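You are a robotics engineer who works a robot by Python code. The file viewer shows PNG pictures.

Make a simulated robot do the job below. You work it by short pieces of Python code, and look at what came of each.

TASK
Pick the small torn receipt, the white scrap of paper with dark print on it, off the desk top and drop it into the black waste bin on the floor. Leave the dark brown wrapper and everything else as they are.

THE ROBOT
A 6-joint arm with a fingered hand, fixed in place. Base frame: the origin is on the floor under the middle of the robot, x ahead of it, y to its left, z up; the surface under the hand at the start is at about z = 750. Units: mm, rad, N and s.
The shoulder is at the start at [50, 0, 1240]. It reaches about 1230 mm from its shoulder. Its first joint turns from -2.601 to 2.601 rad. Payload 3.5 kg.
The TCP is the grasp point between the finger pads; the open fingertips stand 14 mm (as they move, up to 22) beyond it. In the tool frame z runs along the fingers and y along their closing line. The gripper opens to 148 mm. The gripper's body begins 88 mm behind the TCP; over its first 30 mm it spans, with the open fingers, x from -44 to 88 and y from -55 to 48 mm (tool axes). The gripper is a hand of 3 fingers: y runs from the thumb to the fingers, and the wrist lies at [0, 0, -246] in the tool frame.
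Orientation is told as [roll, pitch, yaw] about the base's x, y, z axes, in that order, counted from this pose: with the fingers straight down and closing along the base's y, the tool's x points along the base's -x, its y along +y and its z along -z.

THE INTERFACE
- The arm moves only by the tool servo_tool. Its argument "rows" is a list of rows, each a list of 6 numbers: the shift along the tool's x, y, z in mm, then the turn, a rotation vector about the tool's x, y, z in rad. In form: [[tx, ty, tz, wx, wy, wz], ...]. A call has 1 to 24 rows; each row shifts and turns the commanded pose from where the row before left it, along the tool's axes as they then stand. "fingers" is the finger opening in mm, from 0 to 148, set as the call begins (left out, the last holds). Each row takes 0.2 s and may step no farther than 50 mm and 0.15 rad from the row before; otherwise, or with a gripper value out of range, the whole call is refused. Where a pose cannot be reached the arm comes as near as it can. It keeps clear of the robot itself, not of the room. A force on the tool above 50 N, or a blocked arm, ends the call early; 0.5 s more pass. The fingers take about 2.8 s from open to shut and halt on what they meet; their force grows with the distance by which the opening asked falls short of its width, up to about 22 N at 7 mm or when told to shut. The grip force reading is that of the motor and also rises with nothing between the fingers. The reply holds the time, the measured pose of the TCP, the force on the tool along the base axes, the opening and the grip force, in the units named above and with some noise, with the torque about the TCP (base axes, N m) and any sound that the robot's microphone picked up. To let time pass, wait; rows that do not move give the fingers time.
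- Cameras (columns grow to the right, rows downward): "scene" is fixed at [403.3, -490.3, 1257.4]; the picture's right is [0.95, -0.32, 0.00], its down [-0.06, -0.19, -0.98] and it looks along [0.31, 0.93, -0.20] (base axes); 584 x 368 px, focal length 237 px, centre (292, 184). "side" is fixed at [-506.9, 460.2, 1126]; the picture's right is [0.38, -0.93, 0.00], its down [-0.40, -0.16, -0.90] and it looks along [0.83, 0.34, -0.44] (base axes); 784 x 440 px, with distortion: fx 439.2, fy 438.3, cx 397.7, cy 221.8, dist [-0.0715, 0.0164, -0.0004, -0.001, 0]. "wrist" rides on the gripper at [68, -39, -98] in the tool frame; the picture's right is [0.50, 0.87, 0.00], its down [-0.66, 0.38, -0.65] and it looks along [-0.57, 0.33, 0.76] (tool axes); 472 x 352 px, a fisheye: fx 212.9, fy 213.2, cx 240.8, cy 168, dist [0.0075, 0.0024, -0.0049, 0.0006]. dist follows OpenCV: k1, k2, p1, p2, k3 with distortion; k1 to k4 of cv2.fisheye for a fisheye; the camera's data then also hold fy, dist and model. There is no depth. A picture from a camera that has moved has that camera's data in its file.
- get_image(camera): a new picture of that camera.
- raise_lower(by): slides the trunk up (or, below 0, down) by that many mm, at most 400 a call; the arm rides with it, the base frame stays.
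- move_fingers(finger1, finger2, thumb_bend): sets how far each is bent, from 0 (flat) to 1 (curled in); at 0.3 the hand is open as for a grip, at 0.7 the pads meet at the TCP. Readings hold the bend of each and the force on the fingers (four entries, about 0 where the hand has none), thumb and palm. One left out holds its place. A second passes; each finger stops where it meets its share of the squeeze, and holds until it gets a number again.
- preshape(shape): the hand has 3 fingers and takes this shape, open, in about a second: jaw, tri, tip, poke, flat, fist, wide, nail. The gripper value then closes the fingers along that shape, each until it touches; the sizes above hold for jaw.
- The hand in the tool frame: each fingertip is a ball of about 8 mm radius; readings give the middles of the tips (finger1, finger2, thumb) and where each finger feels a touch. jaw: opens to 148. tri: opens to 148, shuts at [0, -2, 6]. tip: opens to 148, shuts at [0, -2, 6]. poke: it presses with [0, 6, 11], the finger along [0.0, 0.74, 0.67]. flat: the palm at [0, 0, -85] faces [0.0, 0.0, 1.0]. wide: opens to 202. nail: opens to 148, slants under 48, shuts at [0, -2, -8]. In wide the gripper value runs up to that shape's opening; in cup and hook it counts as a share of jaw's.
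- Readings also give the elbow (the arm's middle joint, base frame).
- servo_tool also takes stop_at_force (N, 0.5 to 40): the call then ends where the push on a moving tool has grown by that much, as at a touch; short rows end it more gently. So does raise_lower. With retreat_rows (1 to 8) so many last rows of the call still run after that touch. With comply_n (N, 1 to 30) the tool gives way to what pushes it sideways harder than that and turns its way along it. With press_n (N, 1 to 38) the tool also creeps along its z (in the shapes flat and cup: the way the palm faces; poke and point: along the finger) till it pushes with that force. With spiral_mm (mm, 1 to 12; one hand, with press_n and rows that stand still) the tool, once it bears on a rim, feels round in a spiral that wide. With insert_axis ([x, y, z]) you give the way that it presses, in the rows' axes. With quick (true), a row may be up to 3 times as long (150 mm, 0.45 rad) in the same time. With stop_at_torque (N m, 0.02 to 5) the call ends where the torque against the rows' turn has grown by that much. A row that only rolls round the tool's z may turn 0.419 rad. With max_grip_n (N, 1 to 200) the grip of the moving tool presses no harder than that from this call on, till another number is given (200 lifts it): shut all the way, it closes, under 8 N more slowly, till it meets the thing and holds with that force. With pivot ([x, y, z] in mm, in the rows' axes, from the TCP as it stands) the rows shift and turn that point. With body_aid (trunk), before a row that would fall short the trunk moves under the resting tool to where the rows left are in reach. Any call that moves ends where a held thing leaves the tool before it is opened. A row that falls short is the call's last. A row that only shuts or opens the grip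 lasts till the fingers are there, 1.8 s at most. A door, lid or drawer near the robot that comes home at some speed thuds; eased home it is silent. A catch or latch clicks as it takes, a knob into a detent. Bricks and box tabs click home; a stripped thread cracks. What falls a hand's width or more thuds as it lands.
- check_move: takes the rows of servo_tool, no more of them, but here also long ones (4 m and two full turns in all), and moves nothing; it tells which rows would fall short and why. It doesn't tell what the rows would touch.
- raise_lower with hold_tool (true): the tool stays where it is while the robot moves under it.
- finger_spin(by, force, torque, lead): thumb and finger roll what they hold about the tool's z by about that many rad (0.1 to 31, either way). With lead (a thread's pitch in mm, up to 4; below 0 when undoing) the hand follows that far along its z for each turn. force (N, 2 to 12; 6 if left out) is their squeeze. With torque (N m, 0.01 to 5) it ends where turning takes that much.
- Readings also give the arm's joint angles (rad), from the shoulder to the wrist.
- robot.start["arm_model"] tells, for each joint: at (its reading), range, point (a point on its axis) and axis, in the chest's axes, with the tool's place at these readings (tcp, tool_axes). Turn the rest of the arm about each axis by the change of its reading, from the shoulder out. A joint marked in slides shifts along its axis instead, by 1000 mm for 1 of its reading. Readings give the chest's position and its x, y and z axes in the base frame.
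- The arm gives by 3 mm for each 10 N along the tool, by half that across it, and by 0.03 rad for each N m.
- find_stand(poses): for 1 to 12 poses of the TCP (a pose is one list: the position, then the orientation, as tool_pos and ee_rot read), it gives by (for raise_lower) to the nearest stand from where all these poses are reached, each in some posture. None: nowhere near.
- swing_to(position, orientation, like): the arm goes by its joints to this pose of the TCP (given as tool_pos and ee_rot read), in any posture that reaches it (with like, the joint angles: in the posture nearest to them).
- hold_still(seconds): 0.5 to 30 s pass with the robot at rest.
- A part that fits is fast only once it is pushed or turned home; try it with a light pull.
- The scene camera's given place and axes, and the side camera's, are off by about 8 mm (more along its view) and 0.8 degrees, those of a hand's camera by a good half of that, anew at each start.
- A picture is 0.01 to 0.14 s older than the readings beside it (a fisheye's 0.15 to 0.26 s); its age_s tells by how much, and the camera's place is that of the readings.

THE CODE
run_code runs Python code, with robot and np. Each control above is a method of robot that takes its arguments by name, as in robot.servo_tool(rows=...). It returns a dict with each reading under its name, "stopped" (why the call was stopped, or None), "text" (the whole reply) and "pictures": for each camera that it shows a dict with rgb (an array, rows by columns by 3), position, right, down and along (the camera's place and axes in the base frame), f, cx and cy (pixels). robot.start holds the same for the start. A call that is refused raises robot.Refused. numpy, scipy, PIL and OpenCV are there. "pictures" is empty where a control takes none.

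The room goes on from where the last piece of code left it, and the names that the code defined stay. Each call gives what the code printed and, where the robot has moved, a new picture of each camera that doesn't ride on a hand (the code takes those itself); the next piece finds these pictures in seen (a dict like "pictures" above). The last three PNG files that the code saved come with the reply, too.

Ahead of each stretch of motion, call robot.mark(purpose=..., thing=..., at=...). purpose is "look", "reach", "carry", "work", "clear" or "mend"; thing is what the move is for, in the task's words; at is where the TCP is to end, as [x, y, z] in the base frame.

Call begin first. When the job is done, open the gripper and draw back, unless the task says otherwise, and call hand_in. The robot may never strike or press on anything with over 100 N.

Request:
begin()

```text
The code runs in /workdir/runs/start0.
time: 0.0
tool_pos: [-19.9, 724.0, 994.6]
ee_rot: [0.001, 0.001, 0.0]
wrist_force: [-0.6, -0.6, -0.3]
wrist_torque: [0.0, 0.01, 0.03]
grip_width: 148.0
grip_force: 0.0
shape: jaw
bend: [0.3, 0.3, 0.3]
finger forces: [0.0, 0.0, 0.0, 0.1, 0.1, 0.0]
fingertips: [[70.7, 41.2, 5.4], [-71.0, 41.3, 6.1], [-0.3, -81.8, 6.4]]
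joint angles: [-1.667, 0.0, 0.134, 0.152, 0.0, -1.571, 0.096]
elbow: [-11.3, 621.9, 1240.1]
trunk travel left (down, up): [-755.0, 215.0]
chest position: [1.1, -0.3, 1238.8]
chest axes: [[1.0, 0.0, 0.0], [0.0, 1.0, -0.0002], [0.0, 0.0002, 1.0]]
at 0 s; pictures: scene, side
```

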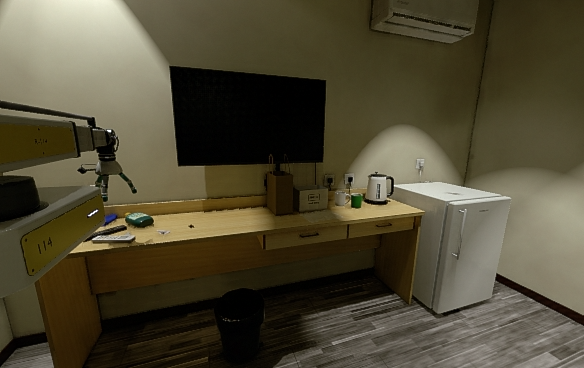

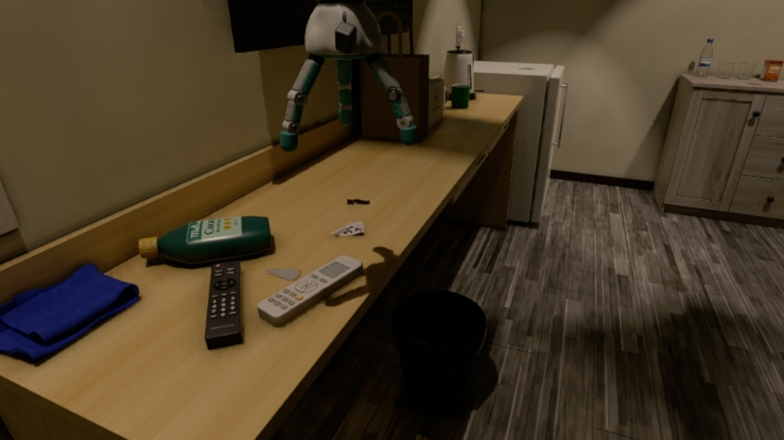

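```python
from PIL import Image
import cv2
print({k:(v if k not in('pictures',) else None) for k,v in robot.start.items() if k!='text'})
P=robot.start['pictures']
for k,v in P.items(): print(k,{a:b for a,b in v.items() if a!='rgb'})
def crop(rgb,box,s,name,gain=1.0,gamma=1.0):
    x0,y0,x1,y1=box
    a=rgb[y0:y1,x0:x1].astype(float)/255
    a=(np.clip(a*gain,0,1)**gamma*255).astype(np.uint8)
    Image.fromarray(a).resize(((x1-x0)*s,(y1-y0)*s),Image.BICUBIC).save(name)
w=robot.get_image(camera='wrist')
print(w['text'])
W0=w['pictures']['wrist']
print({a:b for a,b in W0.items() if a!='rgb'})
crop(W0['rgb'],(0,0,472,352),2,'w.png')
crop(P['side']['rgb'],(240,170,420,330),6,'s.png')
crop(P['scene']['rgb'],(60,170,320,368),4,'c.png',gamma=0.6)
```

```text
{'stopped': None, 'time': 0.0, 'tool_pos': [-19.9, 724.0, 994.6], 'ee_rot': [0.001, 0.001, 0.0], 'wrist_force': [-0.6, -0.6, -0.3], 'wrist_torque': [0.0, 0.01, 0.03], 'grip_width': 148.0, 'grip_force': 0.0, 'shape': 'jaw', 'bend': [0.3, 0.3, 0.3], 'finger forces': [0.0, 0.0, 0.0, 0.1, 0.1, 0.0], 'fingertips': [[70.7, 41.2, 5.4], [-71.0, 41.3, 6.1], [-0.3, -81.8, 6.4]], 'joint angles': [-1.667, 0.0, 0.134, 0.152, 0.0, -1.571, 0.096], 'elbow': [-11.3, 621.9, 1240.1], 'trunk travel left (down, up)': [-755.0, 215.0], 'chest position': [1.1, -0.3, 1238.8], 'chest axes': [[1.0, 0.0, 0.0], [0.0, 1.0, -0.0002], [0.0, 0.0002, 1.0]], 'pictures': None, 'arm_model': {'at': [-1.66627, 0.0, 0.13491, 0.15237, 0.0, -1.5708, 0.09547], 'range': [[-2.56563, 2.56563], [0.0, 0.0], [0.0, 0.27925], [0.0, 0.27925], [-2.86234, 2.86234], [-2.00713, 2.00713], [-3.00197, 3.00197]], 'point': [[50.0, -0.2, -109.9], [50.0, -0.2, 0.1], [6.7, 452.7, 0.2], [-9.8, 624.3, 0.2], [-9.8, 624.3, 0.2], [-19.3, 723.8, 0.2], [-19.3, 723.8, -64.8]], 'axis': [[0.0, 0.0002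, -1.0], [0.0, 0.0, 0.0], [-0.0953, 0.9955, 0.0002], [-0.0953, 0.9955, 0.0002], [-0.0953, 0.9955, 0.0002], [0.9954, 0.0953, 0.0], [0.0, 0.0002, -1.0]], 'slides': [False, False, True, True, False, False, False], 'tcp': [-19.3, 723.9, -245.5], 'tool_axes': [[-1.0, 0.0001, 0.0], [0.0, 1.0, 0.0002], [0.0, 0.0002, -1.0]]}}
scene {'position': array([ 403.3, -490.3, 1257.4]), 'right': array([ 0.9482, -0.3178,  0.    ]), 'down': array([-0.0647, -0.1929, -0.9791]), 'along': array([ 0.3111,  0.9283, -0.2035]), 'f': 237.0, 'cx': 292.0, 'cy': 184.0, 'age_s': 0.112}
wrist {'position': array([ -86.9,  686.1, 1092.5]), 'right': array([-0.4991,  0.8666,  0.0011]), 'down': array([0.6563, 0.3771, 0.6534]), 'along': array([ 0.5658,  0.3268, -0.757 ]), 'f': 212.9, 'cx': 240.8, 'cy': 168.0, 'fy': 213.2, 'dist': array([ 0.0075,  0.0024, -0.0049,  0.0006]), 'model': 'fisheye', 'age_s': 0.216}
side {'position': array([-506.9,  460.2, 1126. ]), 'right': array([ 0.376 , -0.9266,  0.    ]), 'down': array([-0.4045, -0.1642, -0.8997]), 'along': array([ 0.8337,  0.3383, -0.4366]), 'f': 439.2, 'cx': 397.7, 'cy': 221.8, 'fy': 438.3, 'dist': array([-0.0715,  0.0164, -0.0004, -0.001 ,  0.    ]), 'model': 'radial', 'age_s': 0.081}
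taken
{'position': array([ -86.9,  686.1, 1092.5]), 'right': array([-0.4991,  0.8666,  0.0011]), 'down': array([0.6563, 0.3771, 0.6534]), 'along': array([ 0.5658,  0.3268, -0.757 ]), 'f': 212.9, 'cx': 240.8, 'cy': 168.0, 'fy': 213.2, 'dist': array([ 0.0075,  0.0024, -0.0049,  0.0006]), 'model': 'fisheye', 'age_s': 0.216}
at 0 s; pictures: w.png, s.png, c.png
```

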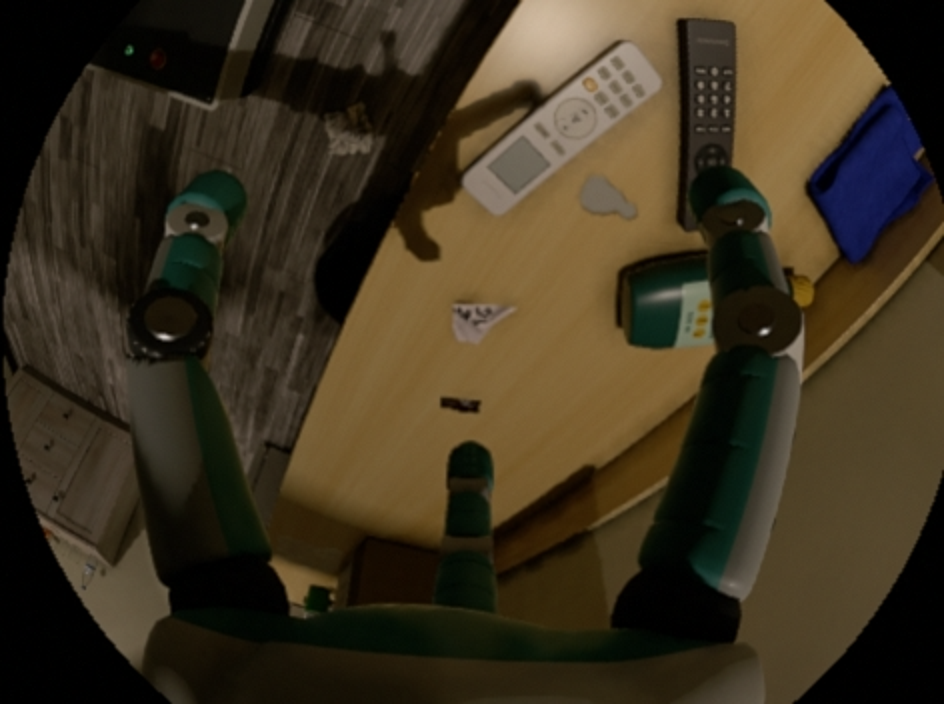

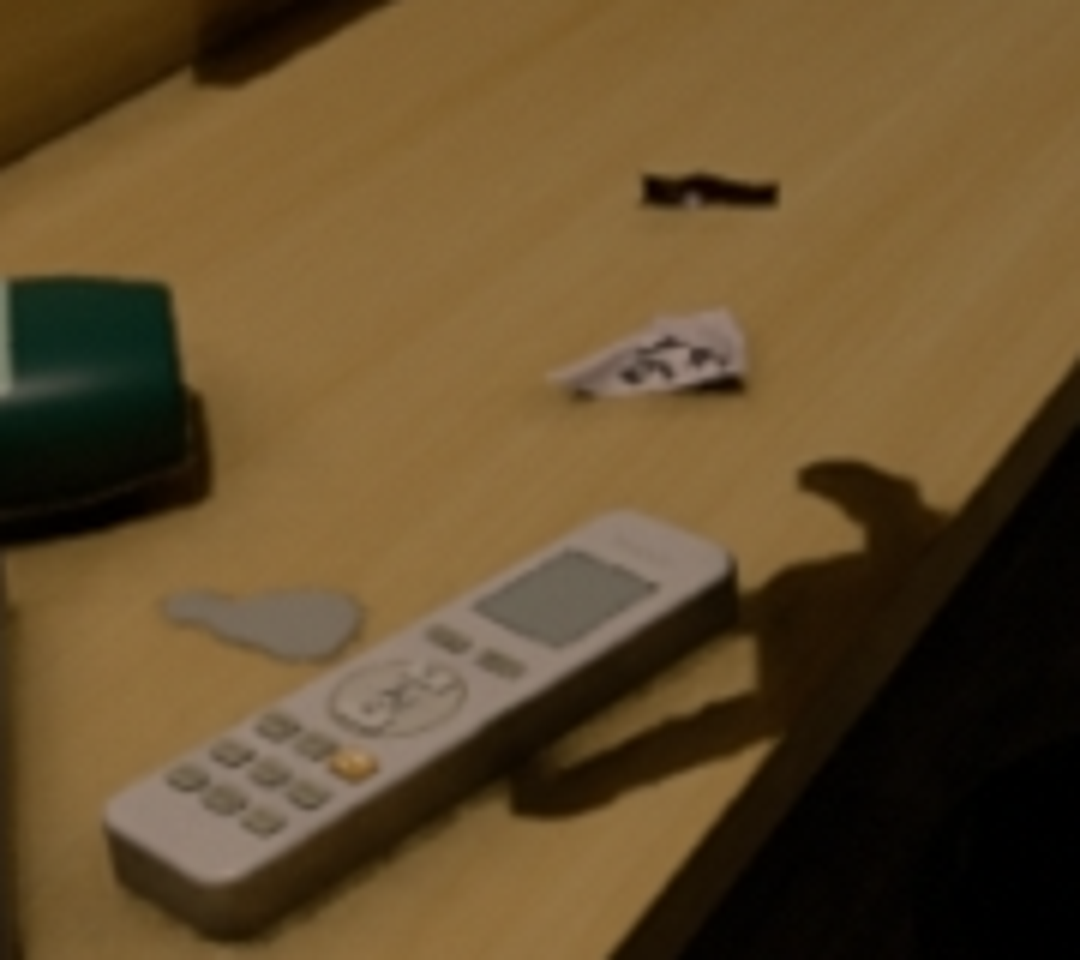

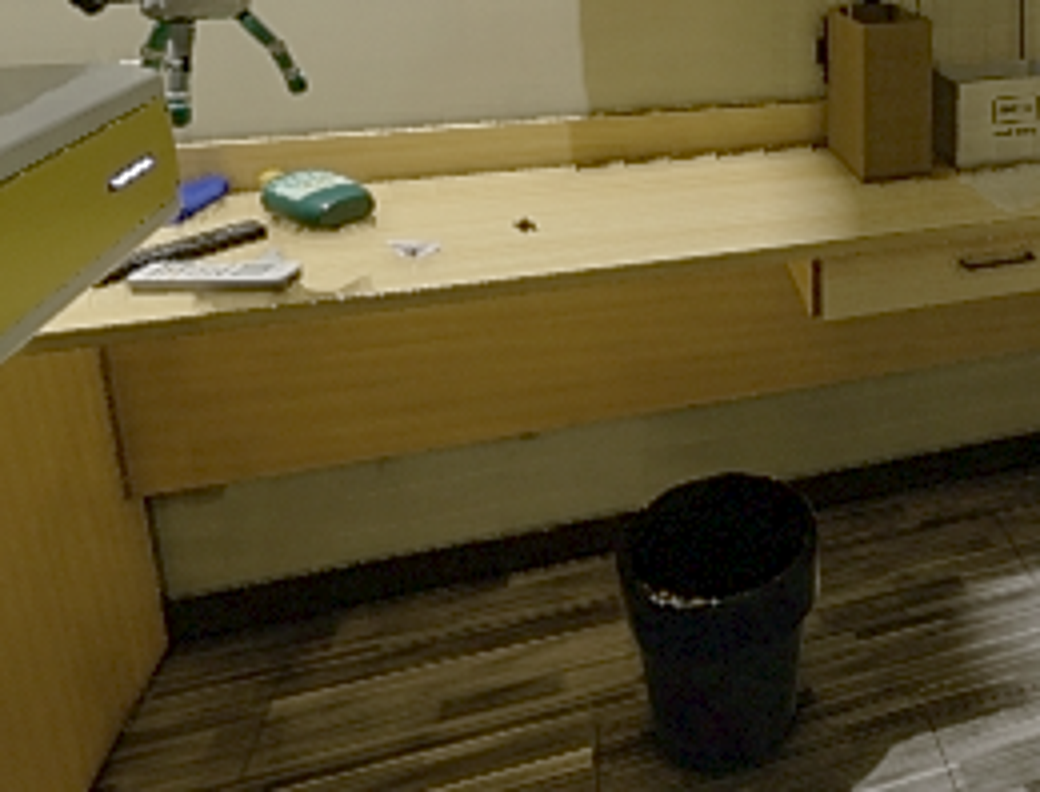

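```python
def ray(cam,u,v):
    K=np.array([[cam['f'],0,cam['cx']],[0,cam.get('fy',cam['f']),cam['cy']],[0,0,1.]])
    p=np.array([[[u,v]]],float)
    m=cam.get('model')
    if m=='fisheye': n=cv2.fisheye.undistortPoints(p,K,np.array(cam['dist'],float))[0,0]
    elif m=='radial': n=cv2.undistortPoints(p,K,np.array(cam['dist'],float))[0,0]
    else: n=np.array([(u-cam['cx'])/cam['f'],(v-cam['cy'])/cam['f']])
    d=n[0]*np.array(cam['right'])+n[1]*np.array(cam['down'])+np.array(cam['along'])
    return np.array(cam['position'],float),d/np.linalg.norm(d)
def onz(cam,u,v,z):
    o,d=ray(cam,u,v); return o+d*(z-o[2])/d[2]
def proj(cam,X):
    X=np.atleast_2d(np.array(X,float))-cam['position']
    c=np.stack([X@cam['right'],X@cam['down'],X@cam['along']],1)
    K=np.array([[cam['f'],0,cam['cx']],[0,cam.get('fy',cam['f']),cam['cy']],[0,0,1.]])
    m=cam.get('model')
    if m=='fisheye': return cv2.fisheye.projectPoints(c[None],np.zeros(3),np.zeros(3),K,np.array(cam['dist'],float))[0][0]
    d=np.array(cam['dist'],float) if m=='radial' else np.zeros(5)
    return cv2.projectPoints(c,np.zeros(3),np.zeros(3),K,d)[0][:,0]
def tri(rs):
    A=np.zeros((3,3));b=np.zeros(3)
    for o,d in rs:
        M=np.eye(3)-np.outer(d,d);A+=M;b+=M@o
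    X=np.linalg.solve(A,b)
    return X,[np.linalg.norm(np.cross(X-o,d)) for o,d in rs]
S=P['side'];C=P['scene']
np.set_printoptions(precision=1,suppress=True)
def sp(x,y): return (240+(x+.5)/6-.5,170+(y+.5)/6-.5)
def cp(x,y): return (60+(x+.5)/4-.5,170+(y+.5)/4-.5)
def wp(x,y): return ((x+.5)/2-.5,(y+.5)/2-.5)
for n,s,w_,c in [('tip',(548,378),(516,309),None),('cornerA',(745,378),(453,304),None),('cornerB',(728,310),(470,343),None),('mid',(675,360),(477,319),(413,248)),('wrap',(708,190),(461,405),(524,225)),('orange',(352,763),(590,85),None),('spill',(300,625),(598,194),None)]:
    rs=[ray(S,*sp(*s)),ray(W0,*wp(*w_))]
    if c: rs.append(ray(C,*cp(*c)))
    print(n,tri(rs),onz(S,*sp(*s),750),onz(W0,*wp(*w_),750))
print('edge')
for p in [(262,432),(330,352),(400,264),(470,168),(522,97)]: print(onz(S,*p,750))
for p in [(520,2),(400,210),(343,325),(281,490)]: print(onz(W0,*wp(*p),750))
for p in [(30,338),(400,292),(800,248)]: print(onz(C,*cp(*p),750))
crop(S['rgb'],(360,260,540,440),5,'s.png',gain=3,gamma=0.6)
crop(C['rgb'],(195,275,295,368),9,'c.png',gain=2,gamma=0.6)
crop(W0['rgb'],(210,135,270,185),16,'w.png')
```

```text
tip (array([118.4, 846. , 752. ]), [np.float64(1.6896840581587564), np.float64(1.6896840581587549)]) [121.3 849.8 750. ] [120.3 845.4 750. ]
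cornerA (array([144. , 789.4, 751.3]), [np.float64(2.906916265503938), np.float64(2.906916265503927)]) [144.4 792.9 750. ] [146.4 787.3 750. ]
cornerB (array([186.2, 824.1, 749. ]), [np.float64(4.046790135351689), np.float64(4.046790135351458)]) [186.2 819.5 750. ] [183.6 827.3 750. ]
mid (array([136.3, 811.8, 763.5]), [np.float64(6.276512058856352), np.float64(4.526104011257952), np.float64(3.3504580763482052)]) [147.3 818.8 750. ] [151.2 817.6 750. ]
wrap (array([264.2, 863.2, 760. ]), [np.float64(5.291748842935048), np.float64(4.092907399883941), np.float64(2.534381907779444)]) [273.2 870.8 750. ] [279.8 867.4 750. ]
orange (array([-95.5, 774.6, 767.7]), [np.float64(1.2320616435763823), np.float64(1.23206164357649)]) [-75.4 791.5 750. ] [-95.4 778.2 750. ]
spill (array([-21.4, 843.1, 744.8]), [np.float64(1.0204975867534398), np.float64(1.0204975867535977)]) [-28.1 839.  750. ] [-22.  839.8 750. ]
edge
[-285.7  695.8  750. ]
[-158.5  690.8  750. ]
[ 65.5 688.4 750. ]
[584.4 697.3 750. ]
[1734.8  714.7  750. ]
[-121.8  698.1  750. ]
[ 78.4 698.9 750. ]
[229.5 696.2 750. ]
[680.6 697.9 750. ]
[-221.9  716.2  750. ]
[136.3 714.3 750. ]
[617.  692.4 750. ]
at 0 s; pictures: s.png, c.png, w.png
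```

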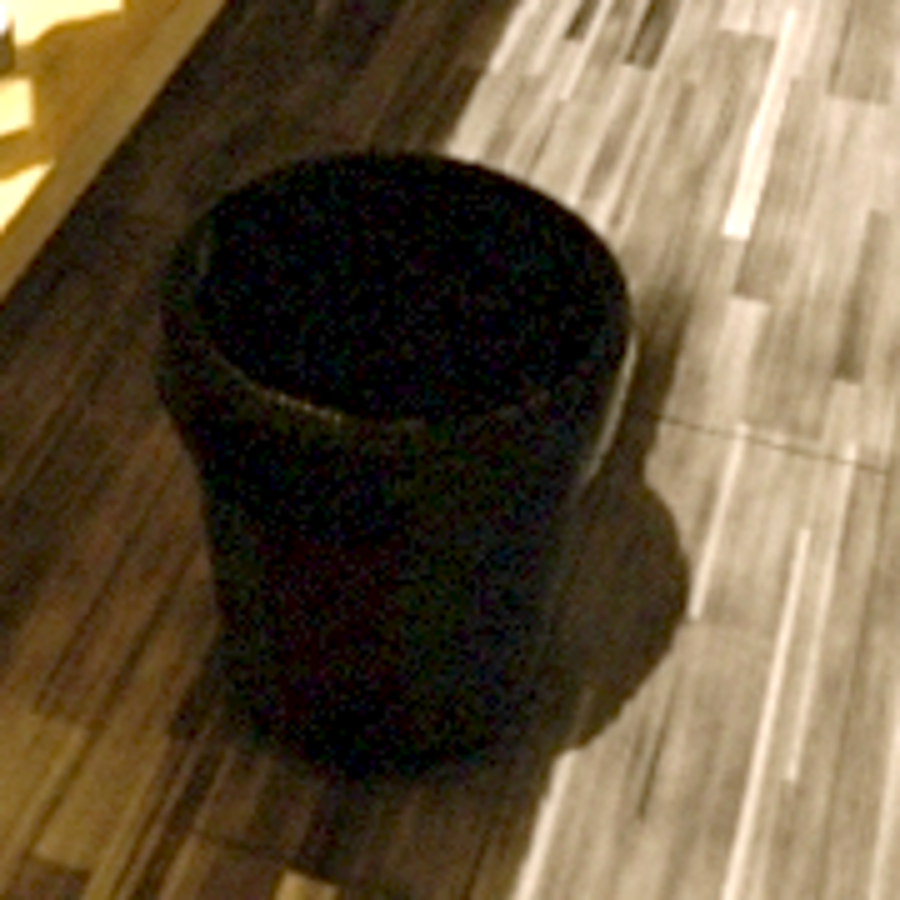

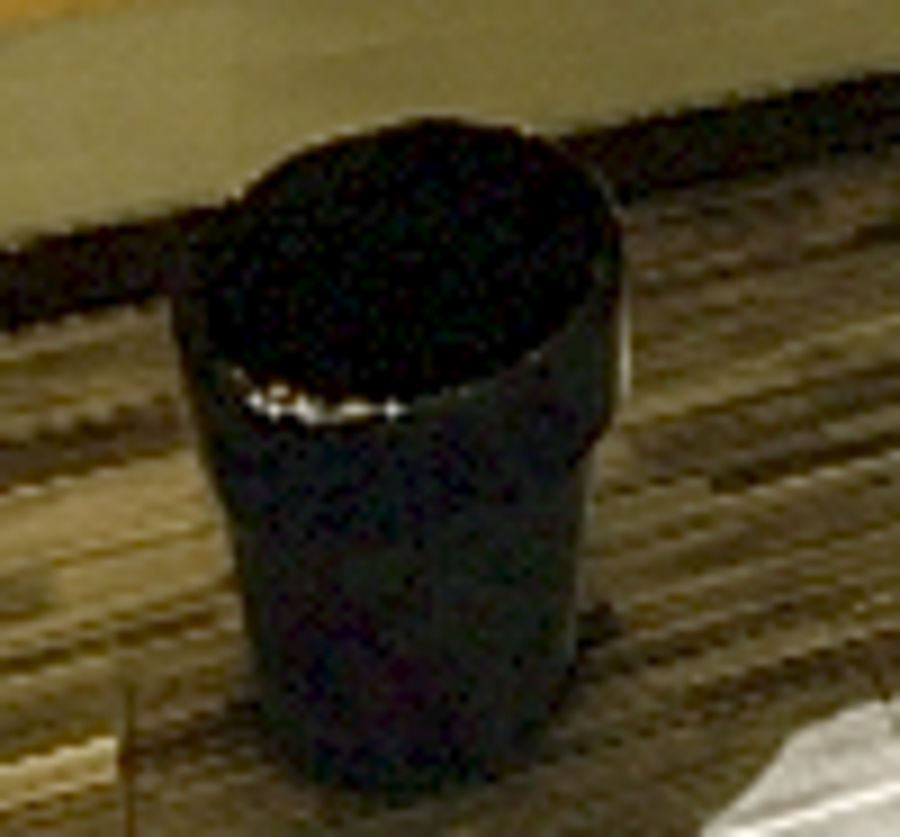

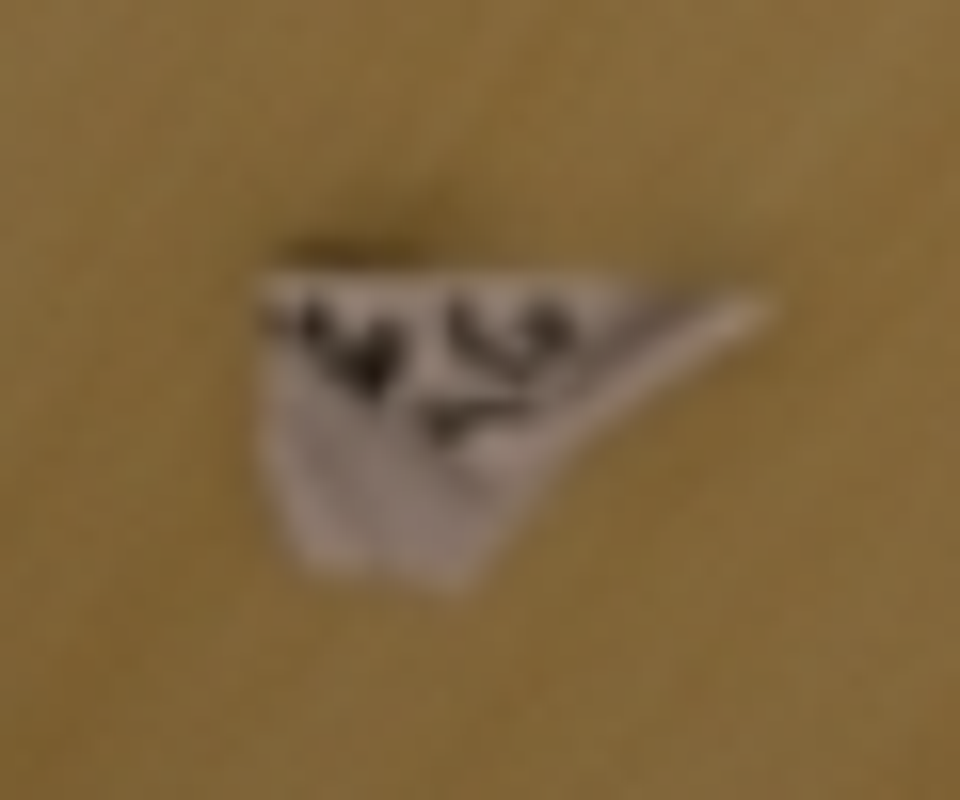

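```python
from scipy.optimize import least_squares
sr=[(360+(x+.5)/5-.5,260+(y+.5)/5-.5) for x,y in [(380,150),(480,165),(570,210),(625,280),(610,350),(530,400),(420,425),(310,408),(230,370),(175,290),(210,210),(290,165)]]
cr=[(195+(x+.5)/9-.5,275+(y+.5)/9-.5) for x,y in [(430,118),(530,135),(600,185),(618,250),(540,355),(440,395),(330,412),(250,390),(185,300),(240,200),(320,145)]]
def res(p):
    r=[]
    for cam,pts in((S,sr),(C,cr)):
        for q in pts:
            X=onz(cam,*q,p[2]); r.append(np.hypot(X[0]-p[0],X[1]-p[1])-p[3])
    return r
f=least_squares(res,[500,650,300,120]);print(f.x,np.round(f.fun))
for z in (280,300,320,340):
  for cam,pts in((S,sr),(C,cr)):
    X=np.array([onz(cam,*q,z) for q in pts])
    g=least_squares(lambda p:np.hypot(X[:,0]-p[0],X[:,1]-p[1])-p[2],[500,650,120]);print(z,g.x,np.std(g.fun))
print('bottom',onz(S,360+380/5,260+780/5,0),onz(C,195+400/9,275+800/9,0))
for q in [(255,275),(600,275),(778,303),(570,460),(465,598),(305,575),(260,440)]:
    print(q,onz(W0,210+(q[0]+.5)/16-.5,135+(q[1]+.5)/16-.5,755))
crop(S['rgb'],(325,212,377,248),18,'s.png',gain=1.4)
crop(C['rgb'],(145,220,200,242),18,'c.png')
print(robot.find_stand(poses=[[150,815,755,0,0,0]]))
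```

```text
[499.2 734.7 317.6 130.9] [ 1. -1. -3.  1. -1. -8. -5. -4. -1.  2. -0. -0.  2. -3. -1.  3.  3. -0.
  5.  5.  5. -1.  1.]
280 [547.7 749.5 135.5] 2.1295664055295447
280 [501.1 781.8 137.8] 2.0996558644801357
300 [522.7 742.7 132.2] 2.079222046060763
300 [499.1 755.8 135. ] 2.056691758392922
320 [497.8 735.8 129. ] 2.028877686592547
320 [497.1 729.8 132.2] 2.0137276523057497
340 [472.9 729.  125.8] 1.9785333271237064
340 [495.1 703.7 129.3] 1.9707635462185868
bottom [410.  704.1   0. ] [472.  641.8   0. ]
(255, 275) [143.7 784.5 755. ]
(600, 275) [122.6 821.3 755. ]
(778, 303) [115.2 842.7 755. ]
(570, 460) [149.8 833.2 755. ]
(465, 598) [177.2 833.2 755. ]
(305, 575) [184.2 812.8 755. ]
(260, 440) [166.7 797.1 755. ]
{'stopped': None, 'text': 'by: None', 'by': None, 'pictures': {}}
at 0 s; pictures: scene, side, s.png, c.png
```

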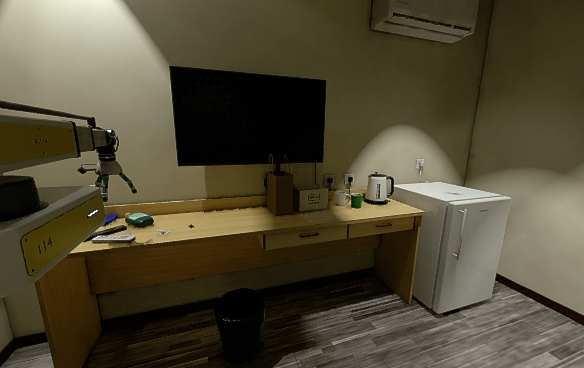

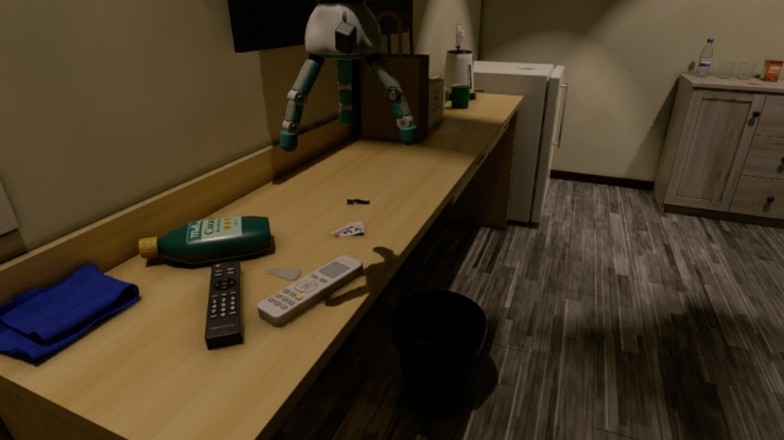

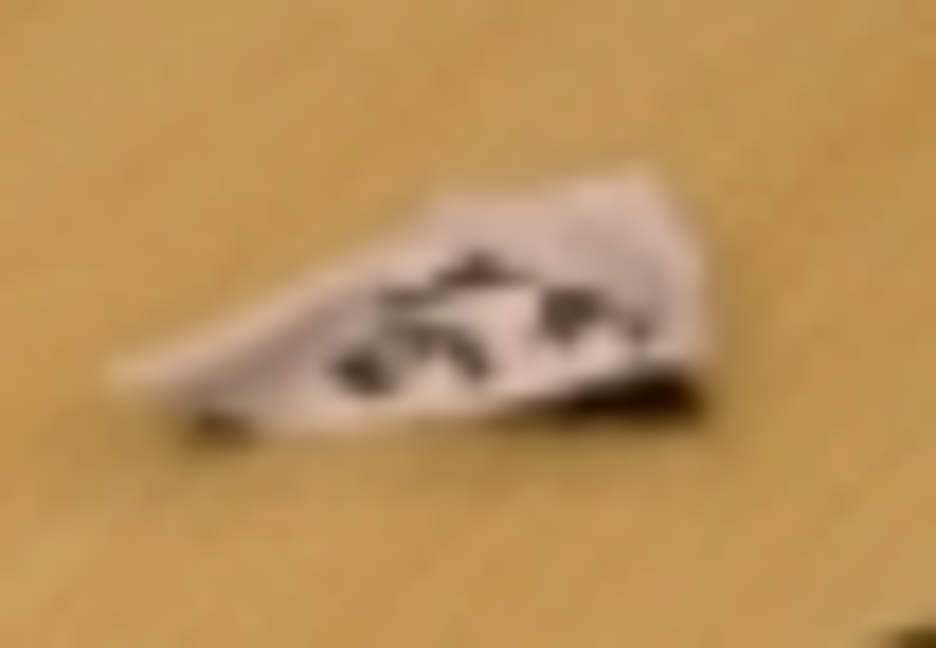

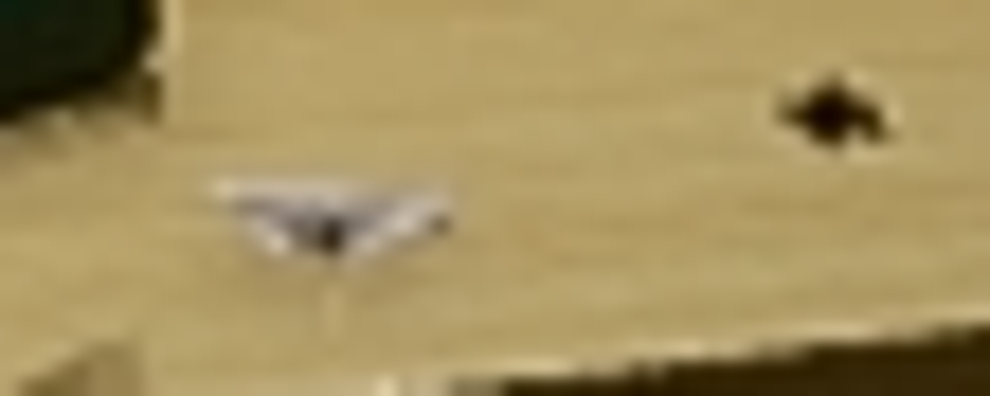

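```python
for rows in ([[0,0,20,0,0,0]],[[0,0,40,0,0,0]],[[0,0,60,0,0,0]],[[0,0,100,0,0,0]],[[0,0,-60,0,0,0]],[[-170,91,0,0,0,0]],[[-170,91,235,0,0,0]],[[-170,91,0,0,0,1.0]],[[-170,91,0,0,0,-1.0]]):
    r=robot.check_move(rows=rows); print(rows,r['text'])
for z in (755,765,775,800,850,900,994):
    print(z,robot.find_stand(poses=[[150,815,z,0,0,0]])['text'])
```

```text
[[0, 0, 20, 0, 0, 0]] would fall short: row 1 (row 1: the arm can't take that pose from this posture; short by 20.0 mm and 0.0 rad; no clear posture reaches the last pose from here; with body_aid the robot looks for a place from which the rows are in reach)
fingertips at the last pose, as now bent (base frame): [[-90.0, 765.0, 969.0], [52.0, 765.0, 969.0], [-19.0, 642.0, 969.0]]
[[0, 0, 40, 0, 0, 0]] would fall short: row 1 (row 1: the arm can't take that pose from this posture; short by 39.0 mm and 0.0 rad; no clear posture reaches the last pose from here; with body_aid the robot looks for a place from which the rows are in reach)
fingertips at the last pose, as now bent (base frame): [[-90.0, 765.0, 949.0], [52.0, 765.0, 949.0], [-19.0, 642.0, 949.0]]
[[0, 0, 60, 0, 0, 0]] would fall short: row 1 (row 1: the arm can't take that pose from this posture; short by 60.0 mm and 0.0 rad; no clear posture reaches the last pose from here; with body_aid the robot looks for a place from which the rows are in reach)
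fingertips at the last pose, as now bent (base frame): [[-90.0, 765.0, 929.0], [52.0, 765.0, 929.0], [-19.0, 642.0, 929.0]]
[[0, 0, 100, 0, 0, 0]] would fall short: row 1 (row 1: the arm can't take that pose from this posture; short by 99.0 mm and 0.0 rad; the last pose is in reach with the trunk moved by -100.0 mm; with body_aid the robot looks for a place from which the rows are in reach)
fingertips at the last pose, as now bent (base frame): [[-90.0, 765.0, 889.0], [52.0, 765.0, 889.0], [-19.0, 642.0, 889.0]]
[[0, 0, -60, 0, 0, 0]] would fall short: row 1 (row 1: the arm can't take that pose from this posture; short by 60.0 mm and 0.0 rad; no clear posture reaches the last pose from here; with body_aid the robot looks for a place from which the rows are in reach)
fingertips at the last pose, as now bent (base frame): [[-90.0, 765.0, 1049.0], [52.0, 765.0, 1049.0], [-19.0, 642.0, 1049.0]]
[[-170, 91, 0, 0, 0, 0]] every row is in reach
fingertips at the last pose, as now bent (base frame): [[80.0, 856.0, 989.0], [222.0, 856.0, 989.0], [151.0, 733.0, 989.0]]
[[-170, 91, 235, 0, 0, 0]] would fall short: row 1 (row 1: the arm can't take that pose from this posture; short by 303.0 mm and 0.0 rad; no clear posture reaches the last pose from here; with body_aid the robot looks for a place from which the rows are in reach)
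fingertips at the last pose, as now bent (base frame): [[80.0, 856.0, 754.0], [222.0, 856.0, 754.0], [151.0, 733.0, 754.0]]
[[-170, 91, 0, 0, 0, 1.0]] every row is in reach
fingertips at the last pose, as now bent (base frame): [[147.0, 897.0, 989.0], [224.0, 777.0, 989.0], [82.0, 771.0, 989.0]]
[[-170, 91, 0, 0, 0, -1.0]] every row is in reach
fingertips at the last pose, as now bent (base frame): [[78.0, 777.0, 989.0], [155.0, 897.0, 989.0], [220.0, 771.0, 989.0]]
755 by: None
765 by: None
775 by: None
800 by: None
850 by: None
900 by: None
994 by: 0.0
at 0 s; pictures: scene, side
```

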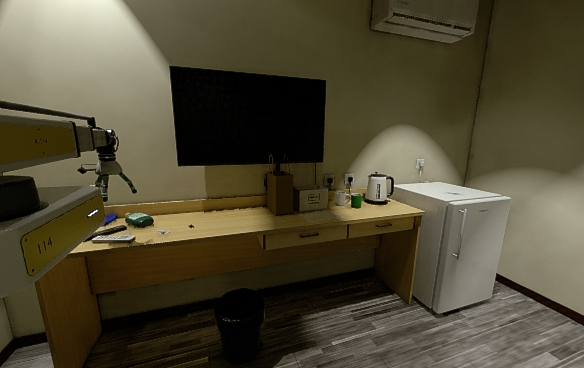

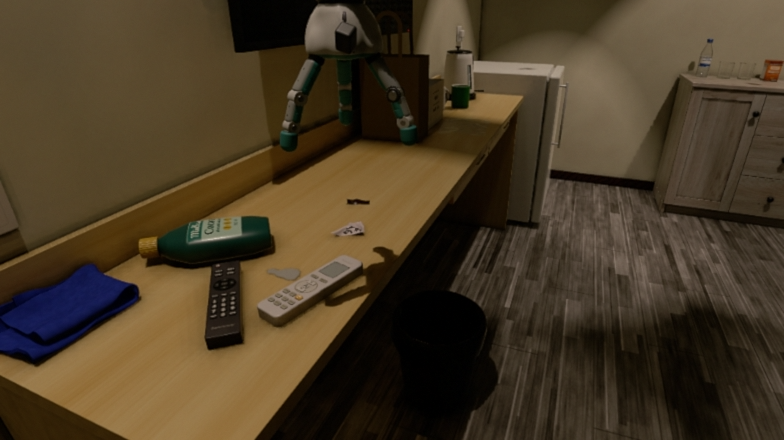

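```python
from scipy.spatial.transform import Rotation as Rot
R0=np.diag([-1.,1,-1])
def Rof(e): return Rot.from_euler('xyz',e).as_matrix()@R0
def rows_from(poses):
    out=[]
    for (p,R),(q,Q) in zip(poses[:-1],poses[1:]):
        out.append([float(x) for x in np.r_[R.T@(np.array(q)-np.array(p)),Rot.from_matrix(R.T@Q).as_rotvec()]])
    return out
def ease(n): return (1-np.cos(np.pi*np.arange(n+1)/n))/2
def avg(cam,n=6):
    ims=[robot.get_image(camera=cam)['pictures'][cam] for _ in range(n)]
    d=dict(ims[-1]); d['rgb']=np.mean([i['rgb'].astype(float) for i in ims],0); return d
SA=avg('side'); WA=avg('wrist')
p0=np.array(robot.start['tool_pos']); goal=np.array([148,815,p0[2]]); yaw=np.radians(47)
poses=[(p0+(goal-p0)*s,Rof([0,0,yaw*s])) for s in ease(10)]
rows=rows_from(poses)
print(robot.check_move(rows=rows)['text'])
robot.mark(purpose='reach',thing='small torn receipt',at=[148,815,771])
r=robot.servo_tool(rows=rows,fingers=72); print(r['text'])
W1=avg('wrist'); print({a:b for a,b in W1.items() if a!='rgb'})
crop(W1['rgb'],(0,0,472,352),2,'w.png')
```

```text
every row is in reach
fingertips at the last pose, as now bent (base frame): [[70.0, 791.0, 989.0], [167.0, 895.0, 989.0], [209.0, 759.0, 989.0]]
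time: 2.4
tool_pos: [147.2, 816.5, 994.4]
ee_rot: [0.0, 0.007, 0.822]
wrist_force: [0.9, 0.4, -0.3]
wrist_torque: [0.01, -0.03, 0.0]
grip_width: 71.1
grip_force: 0.1
shape: jaw
bend: [0.51, 0.51, 0.51]
finger forces: [0.1, 0.0, 0.0, 0.0, 0.1, 0.1]
fingertips: [[38.2, 21.7, 5.4], [-38.3, 22.3, 6.2], [0.1, -43.9, 5.8]]
joint angles: [-1.45, 0.0, 0.183, 0.201, 0.003, -1.576, -0.941]
elbow: [135.2, 720.5, 1239.6]
joints allow a turn about the tool's z of: [3.84, -1.92]
trunk travel left (down, up): [-755.0, 215.0]
chest position: [1.1, -0.1, 1238.8]
chest axes: [[1.0, 0.0, 0.0], [0.0, 1.0, -0.0003], [0.0, 0.0003, 1.0]]
{'position': array([ 132.1,  741.1, 1091.3]), 'right': array([-1. ,  0.2,  0. ]), 'down': array([0.2, 0.7, 0.7]), 'along': array([ 0.1,  0.6, -0.8]), 'f': 212.9, 'cx': 240.8, 'cy': 168.0, 'fy': 213.2, 'dist': array([ 0.,  0., -0.,  0.]), 'model': 'fisheye', 'age_s': 0.215}
at 2 s; pictures: scene, side, w.png
```

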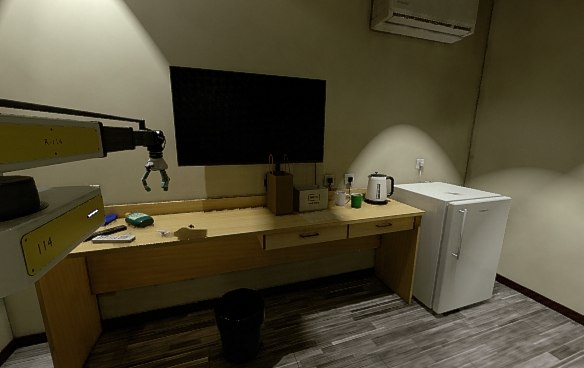

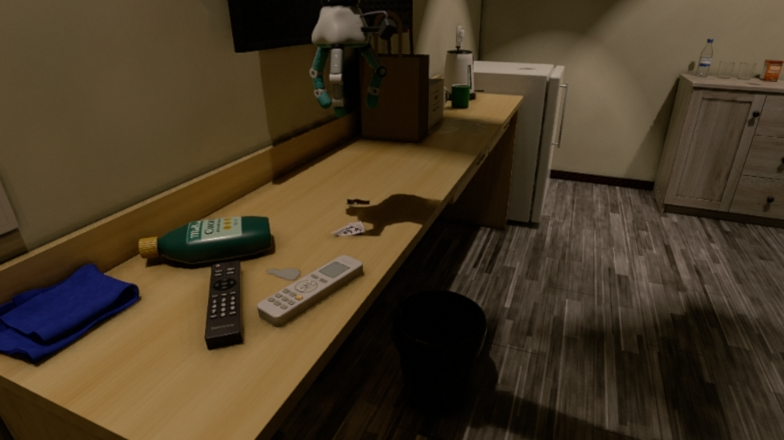

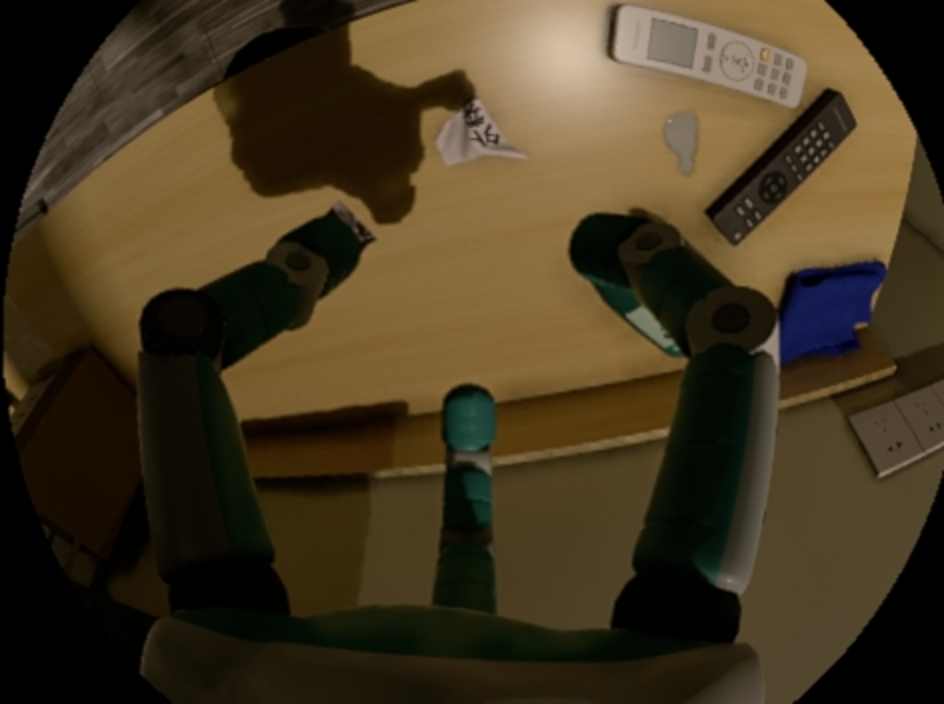

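```python
r1=r
r=robot.raise_lower(by=-200); print(r['text']); r2=r
W2=avg('wrist'); S2=avg('side')
np.set_printoptions(precision=3,suppress=True)
print({a:b for a,b in W2.items() if a!='rgb'})
crop(W2['rgb'],(130,70,350,250),5,'w.png',gain=1.3)
crop(W1['rgb'],(205,35,275,95),14,'w1.png',gain=1.3)
crop(S2['rgb'],(290,150,410,260),8,'s.png',gain=1.4)
```

```text
time: 5.2
tool_pos: [147.9, 816.7, 793.7]
ee_rot: [0.002, 0.004, 0.819]
wrist_force: [-0.2, -0.1, -0.6]
wrist_torque: [0.0, -0.03, -0.01]
grip_width: 71.2
grip_force: 0.1
shape: jaw
bend: [0.51, 0.51, 0.51]
finger forces: [0.0, 0.0, 0.1, 0.0, 0.0, 0.0]
fingertips: [[38.2, 21.7, 5.4], [-38.3, 22.3, 6.2], [0.1, -43.9, 5.8]]
joint angles: [-1.45, 0.0, 0.183, 0.199, 0.002, -1.574, -0.939]
elbow: [138.2, 717.4, 1040.0]
trunk travel left (down, up): [-555.0, 415.0]
chest position: [-0.6, 0.1, 1039.8]
chest axes: [[1.0, 0.0, 0.0], [0.0, 1.0, -0.0002], [0.0, 0.0002, 1.0]]
{'position': array([131.8, 740.6, 893. ]), 'right': array([-0.974,  0.225,  0.002]), 'down': array([0.173, 0.741, 0.649]), 'along': array([ 0.145,  0.633, -0.761]), 'f': 212.9, 'cx': 240.8, 'cy': 168.0, 'fy': 213.2, 'dist': array([ 0.007,  0.002, -0.005,  0.001]), 'model': 'fisheye', 'age_s': 0.212}
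at 5 s; pictures: scene, side, w.png, w1.png, s.png
```

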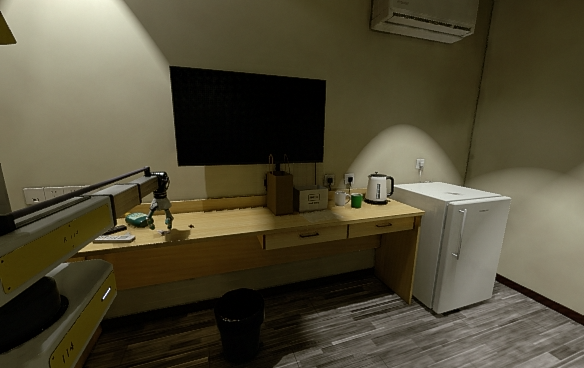

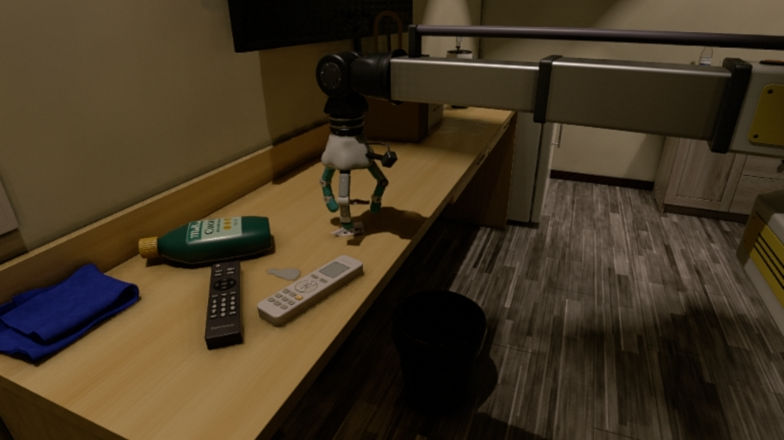

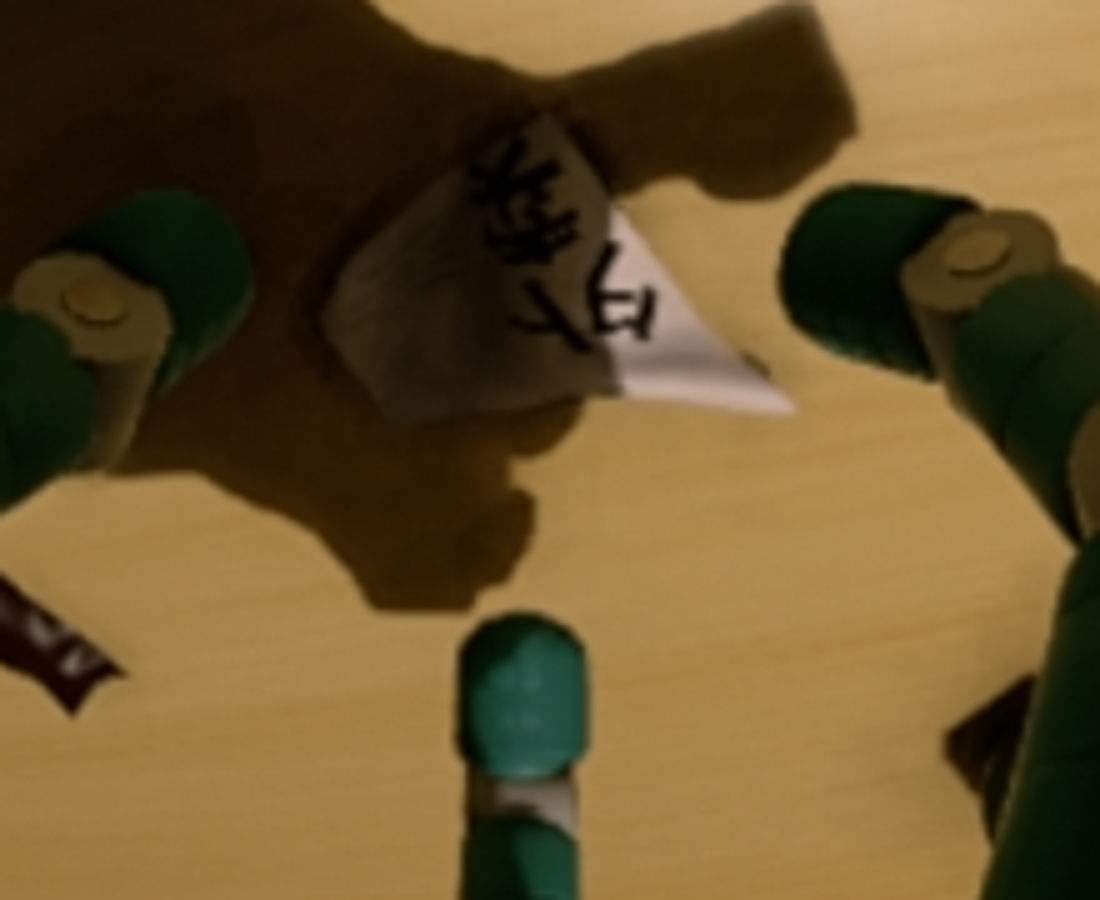

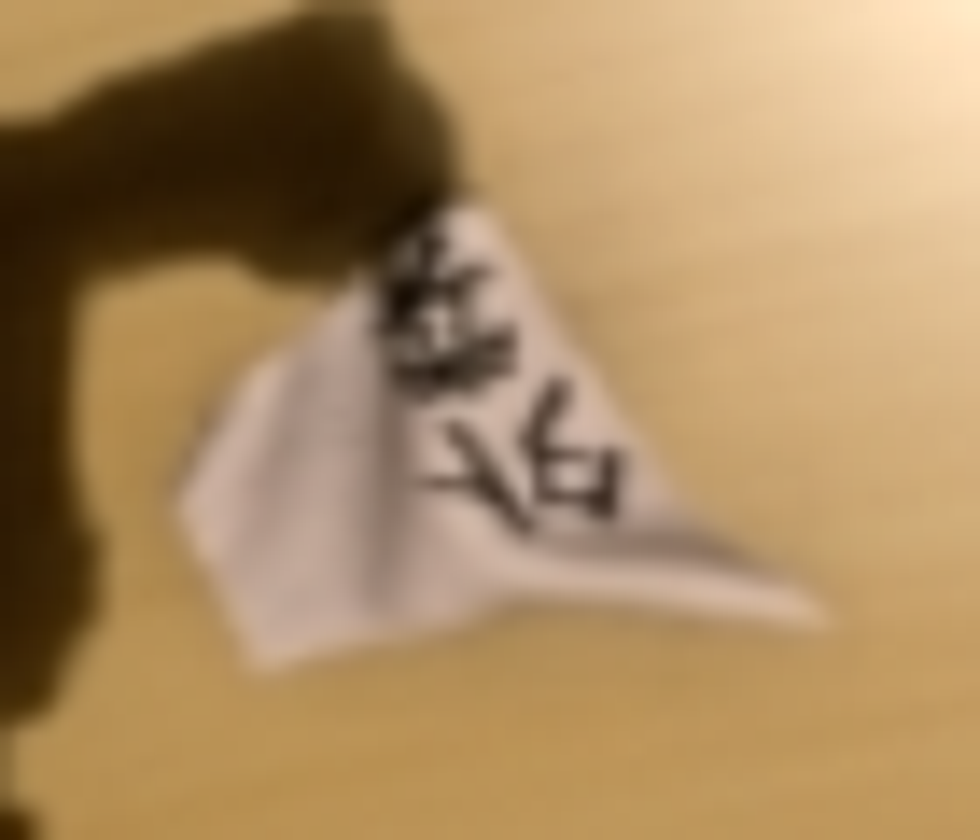

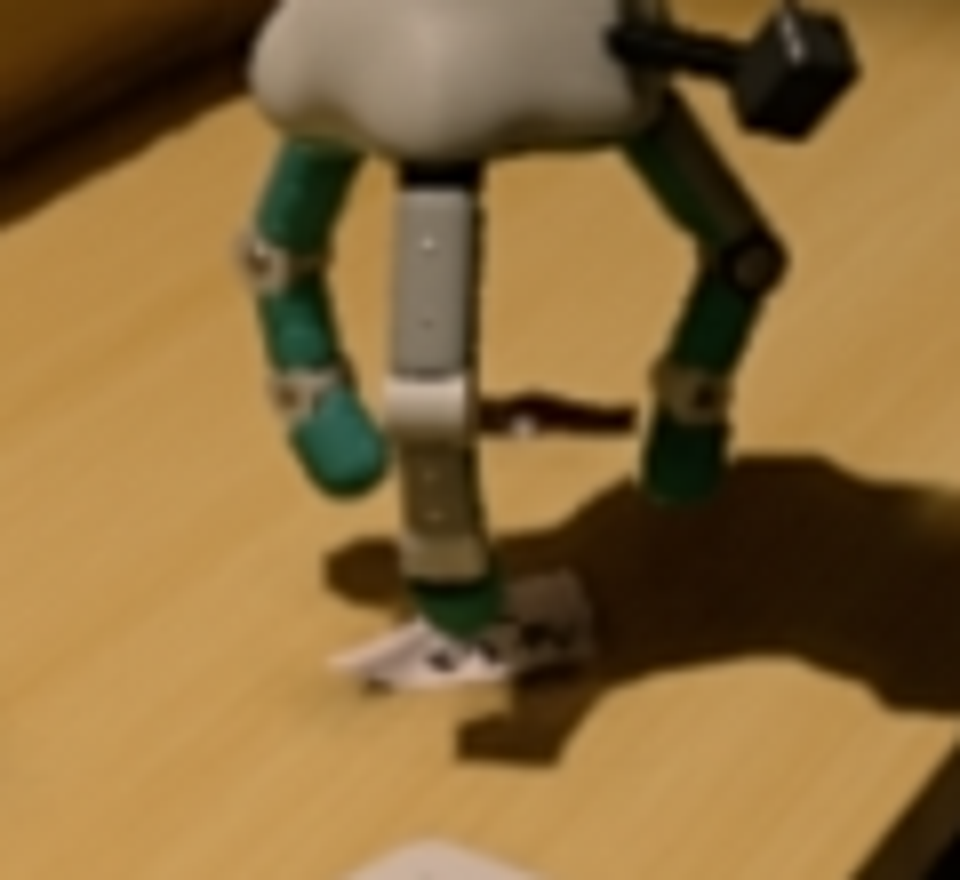

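```python
np.set_printoptions(precision=1,suppress=True)
def mk(x0,y0,s): return lambda x,y:(x0+(x+.5)/s-.5,y0+(y+.5)/s-.5)
f0=mk(210,135,16);f1=mk(205,35,14);f2=mk(130,70,5);fs=mk(325,212,18)
cor={'A':((255,275),(468,195),(545,112),(708,365)),'T':((785,300),(835,628),(800,412),(100,375)),'B':((465,598),(255,672),(400,428),(440,190)),'C':((305,575),(172,500),(322,315),(650,170))}
for k,(a,b,c,d) in cor.items():
    print(k,tri([ray(W0,*f0(*a)),ray(W1,*f1(*b)),ray(W2,*f2(*c))]))
    print('   ',tri([ray(W0,*f0(*a)),ray(W1,*f1(*b)),ray(W2,*f2(*c)),ray(S,*fs(*d))]), onz(W2,*f2(*c),756))
R=Rof(r2['ee_rot']);tips=np.array(r2['tool_pos'])+np.array(r2['fingertips'])@R.T
print(tips)
print((proj(W2,tips)-[130,70]+.5)*5)
print((proj(S2,tips)-[290,150]+.5)*8)
im=cv2.resize(np.clip(W2['rgb'][70:250,130:350]*1.6,0,255).astype(np.uint8),None,fx=5,fy=5,interpolation=cv2.INTER_CUBIC)
for t in tips:
    q=(proj(W2,t)[0]-[130,70]+.5)*5; rad=8/np.linalg.norm(t-W2['position'])*212.9*5
    cv2.circle(im,tuple(int(x) for x in q),int(rad),(255,0,0),1)
    ctr=np.array(r2['tool_pos'])
    for s in (1,.8,.6,.4):
        X=ctr+(t-ctr)*s;X[2]=756
        q=(proj(W2,X)[0]-[130,70]+.5)*5; cv2.circle(im,tuple(int(x) for x in q),4,(0,0,255),-1)
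Image.fromarray(im).save('w.png')
```

```text
A (array([145.9, 788.7, 752.1]), [np.float64(3.228106643974719), np.float64(1.8668920812755012), np.float64(2.1754117445427434)])
    (array([145.6, 789.8, 751.5]), [np.float64(4.242893089462515), np.float64(1.477601809800816), np.float64(1.3225536328287593), np.float64(3.0684274450558706)]) [144.2 789.1 756. ]
T (array([116.3, 847.1, 753.6]), [np.float64(2.9817171407788687), np.float64(2.0541594376234333), np.float64(1.6289889626973786)])
    (array([116.2, 847.5, 753.2]), [np.float64(3.2011311376295195), np.float64(1.8478177030571454), np.float64(1.530204277681894), np.float64(0.7191405851457504)]) [115.5 846.9 756. ]
B (array([183.5, 839.5, 747.7]), [np.float64(2.903959024816744), np.float64(1.8921879283276528), np.float64(2.026926903491921)])
    (array([184. , 841.6, 745.2]), [np.float64(4.131557082783719), np.float64(1.1867229186838077), np.float64(1.5442508833975273), np.float64(3.0684321102240495)]) [179.4 835.5 756. ]
C (array([188.1, 816.1, 749.3]), [np.float64(1.3604801628986936), np.float64(1.414213683724672), np.float64(0.999224627845069)])
    (array([187.5, 817.1, 749.8]), [np.float64(2.430749913946174), np.float64(0.8011328322090334), np.float64(1.4725953265057061), np.float64(3.384584213102153)]) [184.4 812.2 756. ]
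[[105.9 803.6 788.5]
 [157.7 859.9 787.4]
 [179.9 786.6 787.8]]
[[899.5 267.9]
 [565.7 653.8]
 [235.1 265.8]]
[[467.6 575.5]
 [360.6 453.6]
 [678.4 463.9]]
at 5 s; pictures: w.png
```

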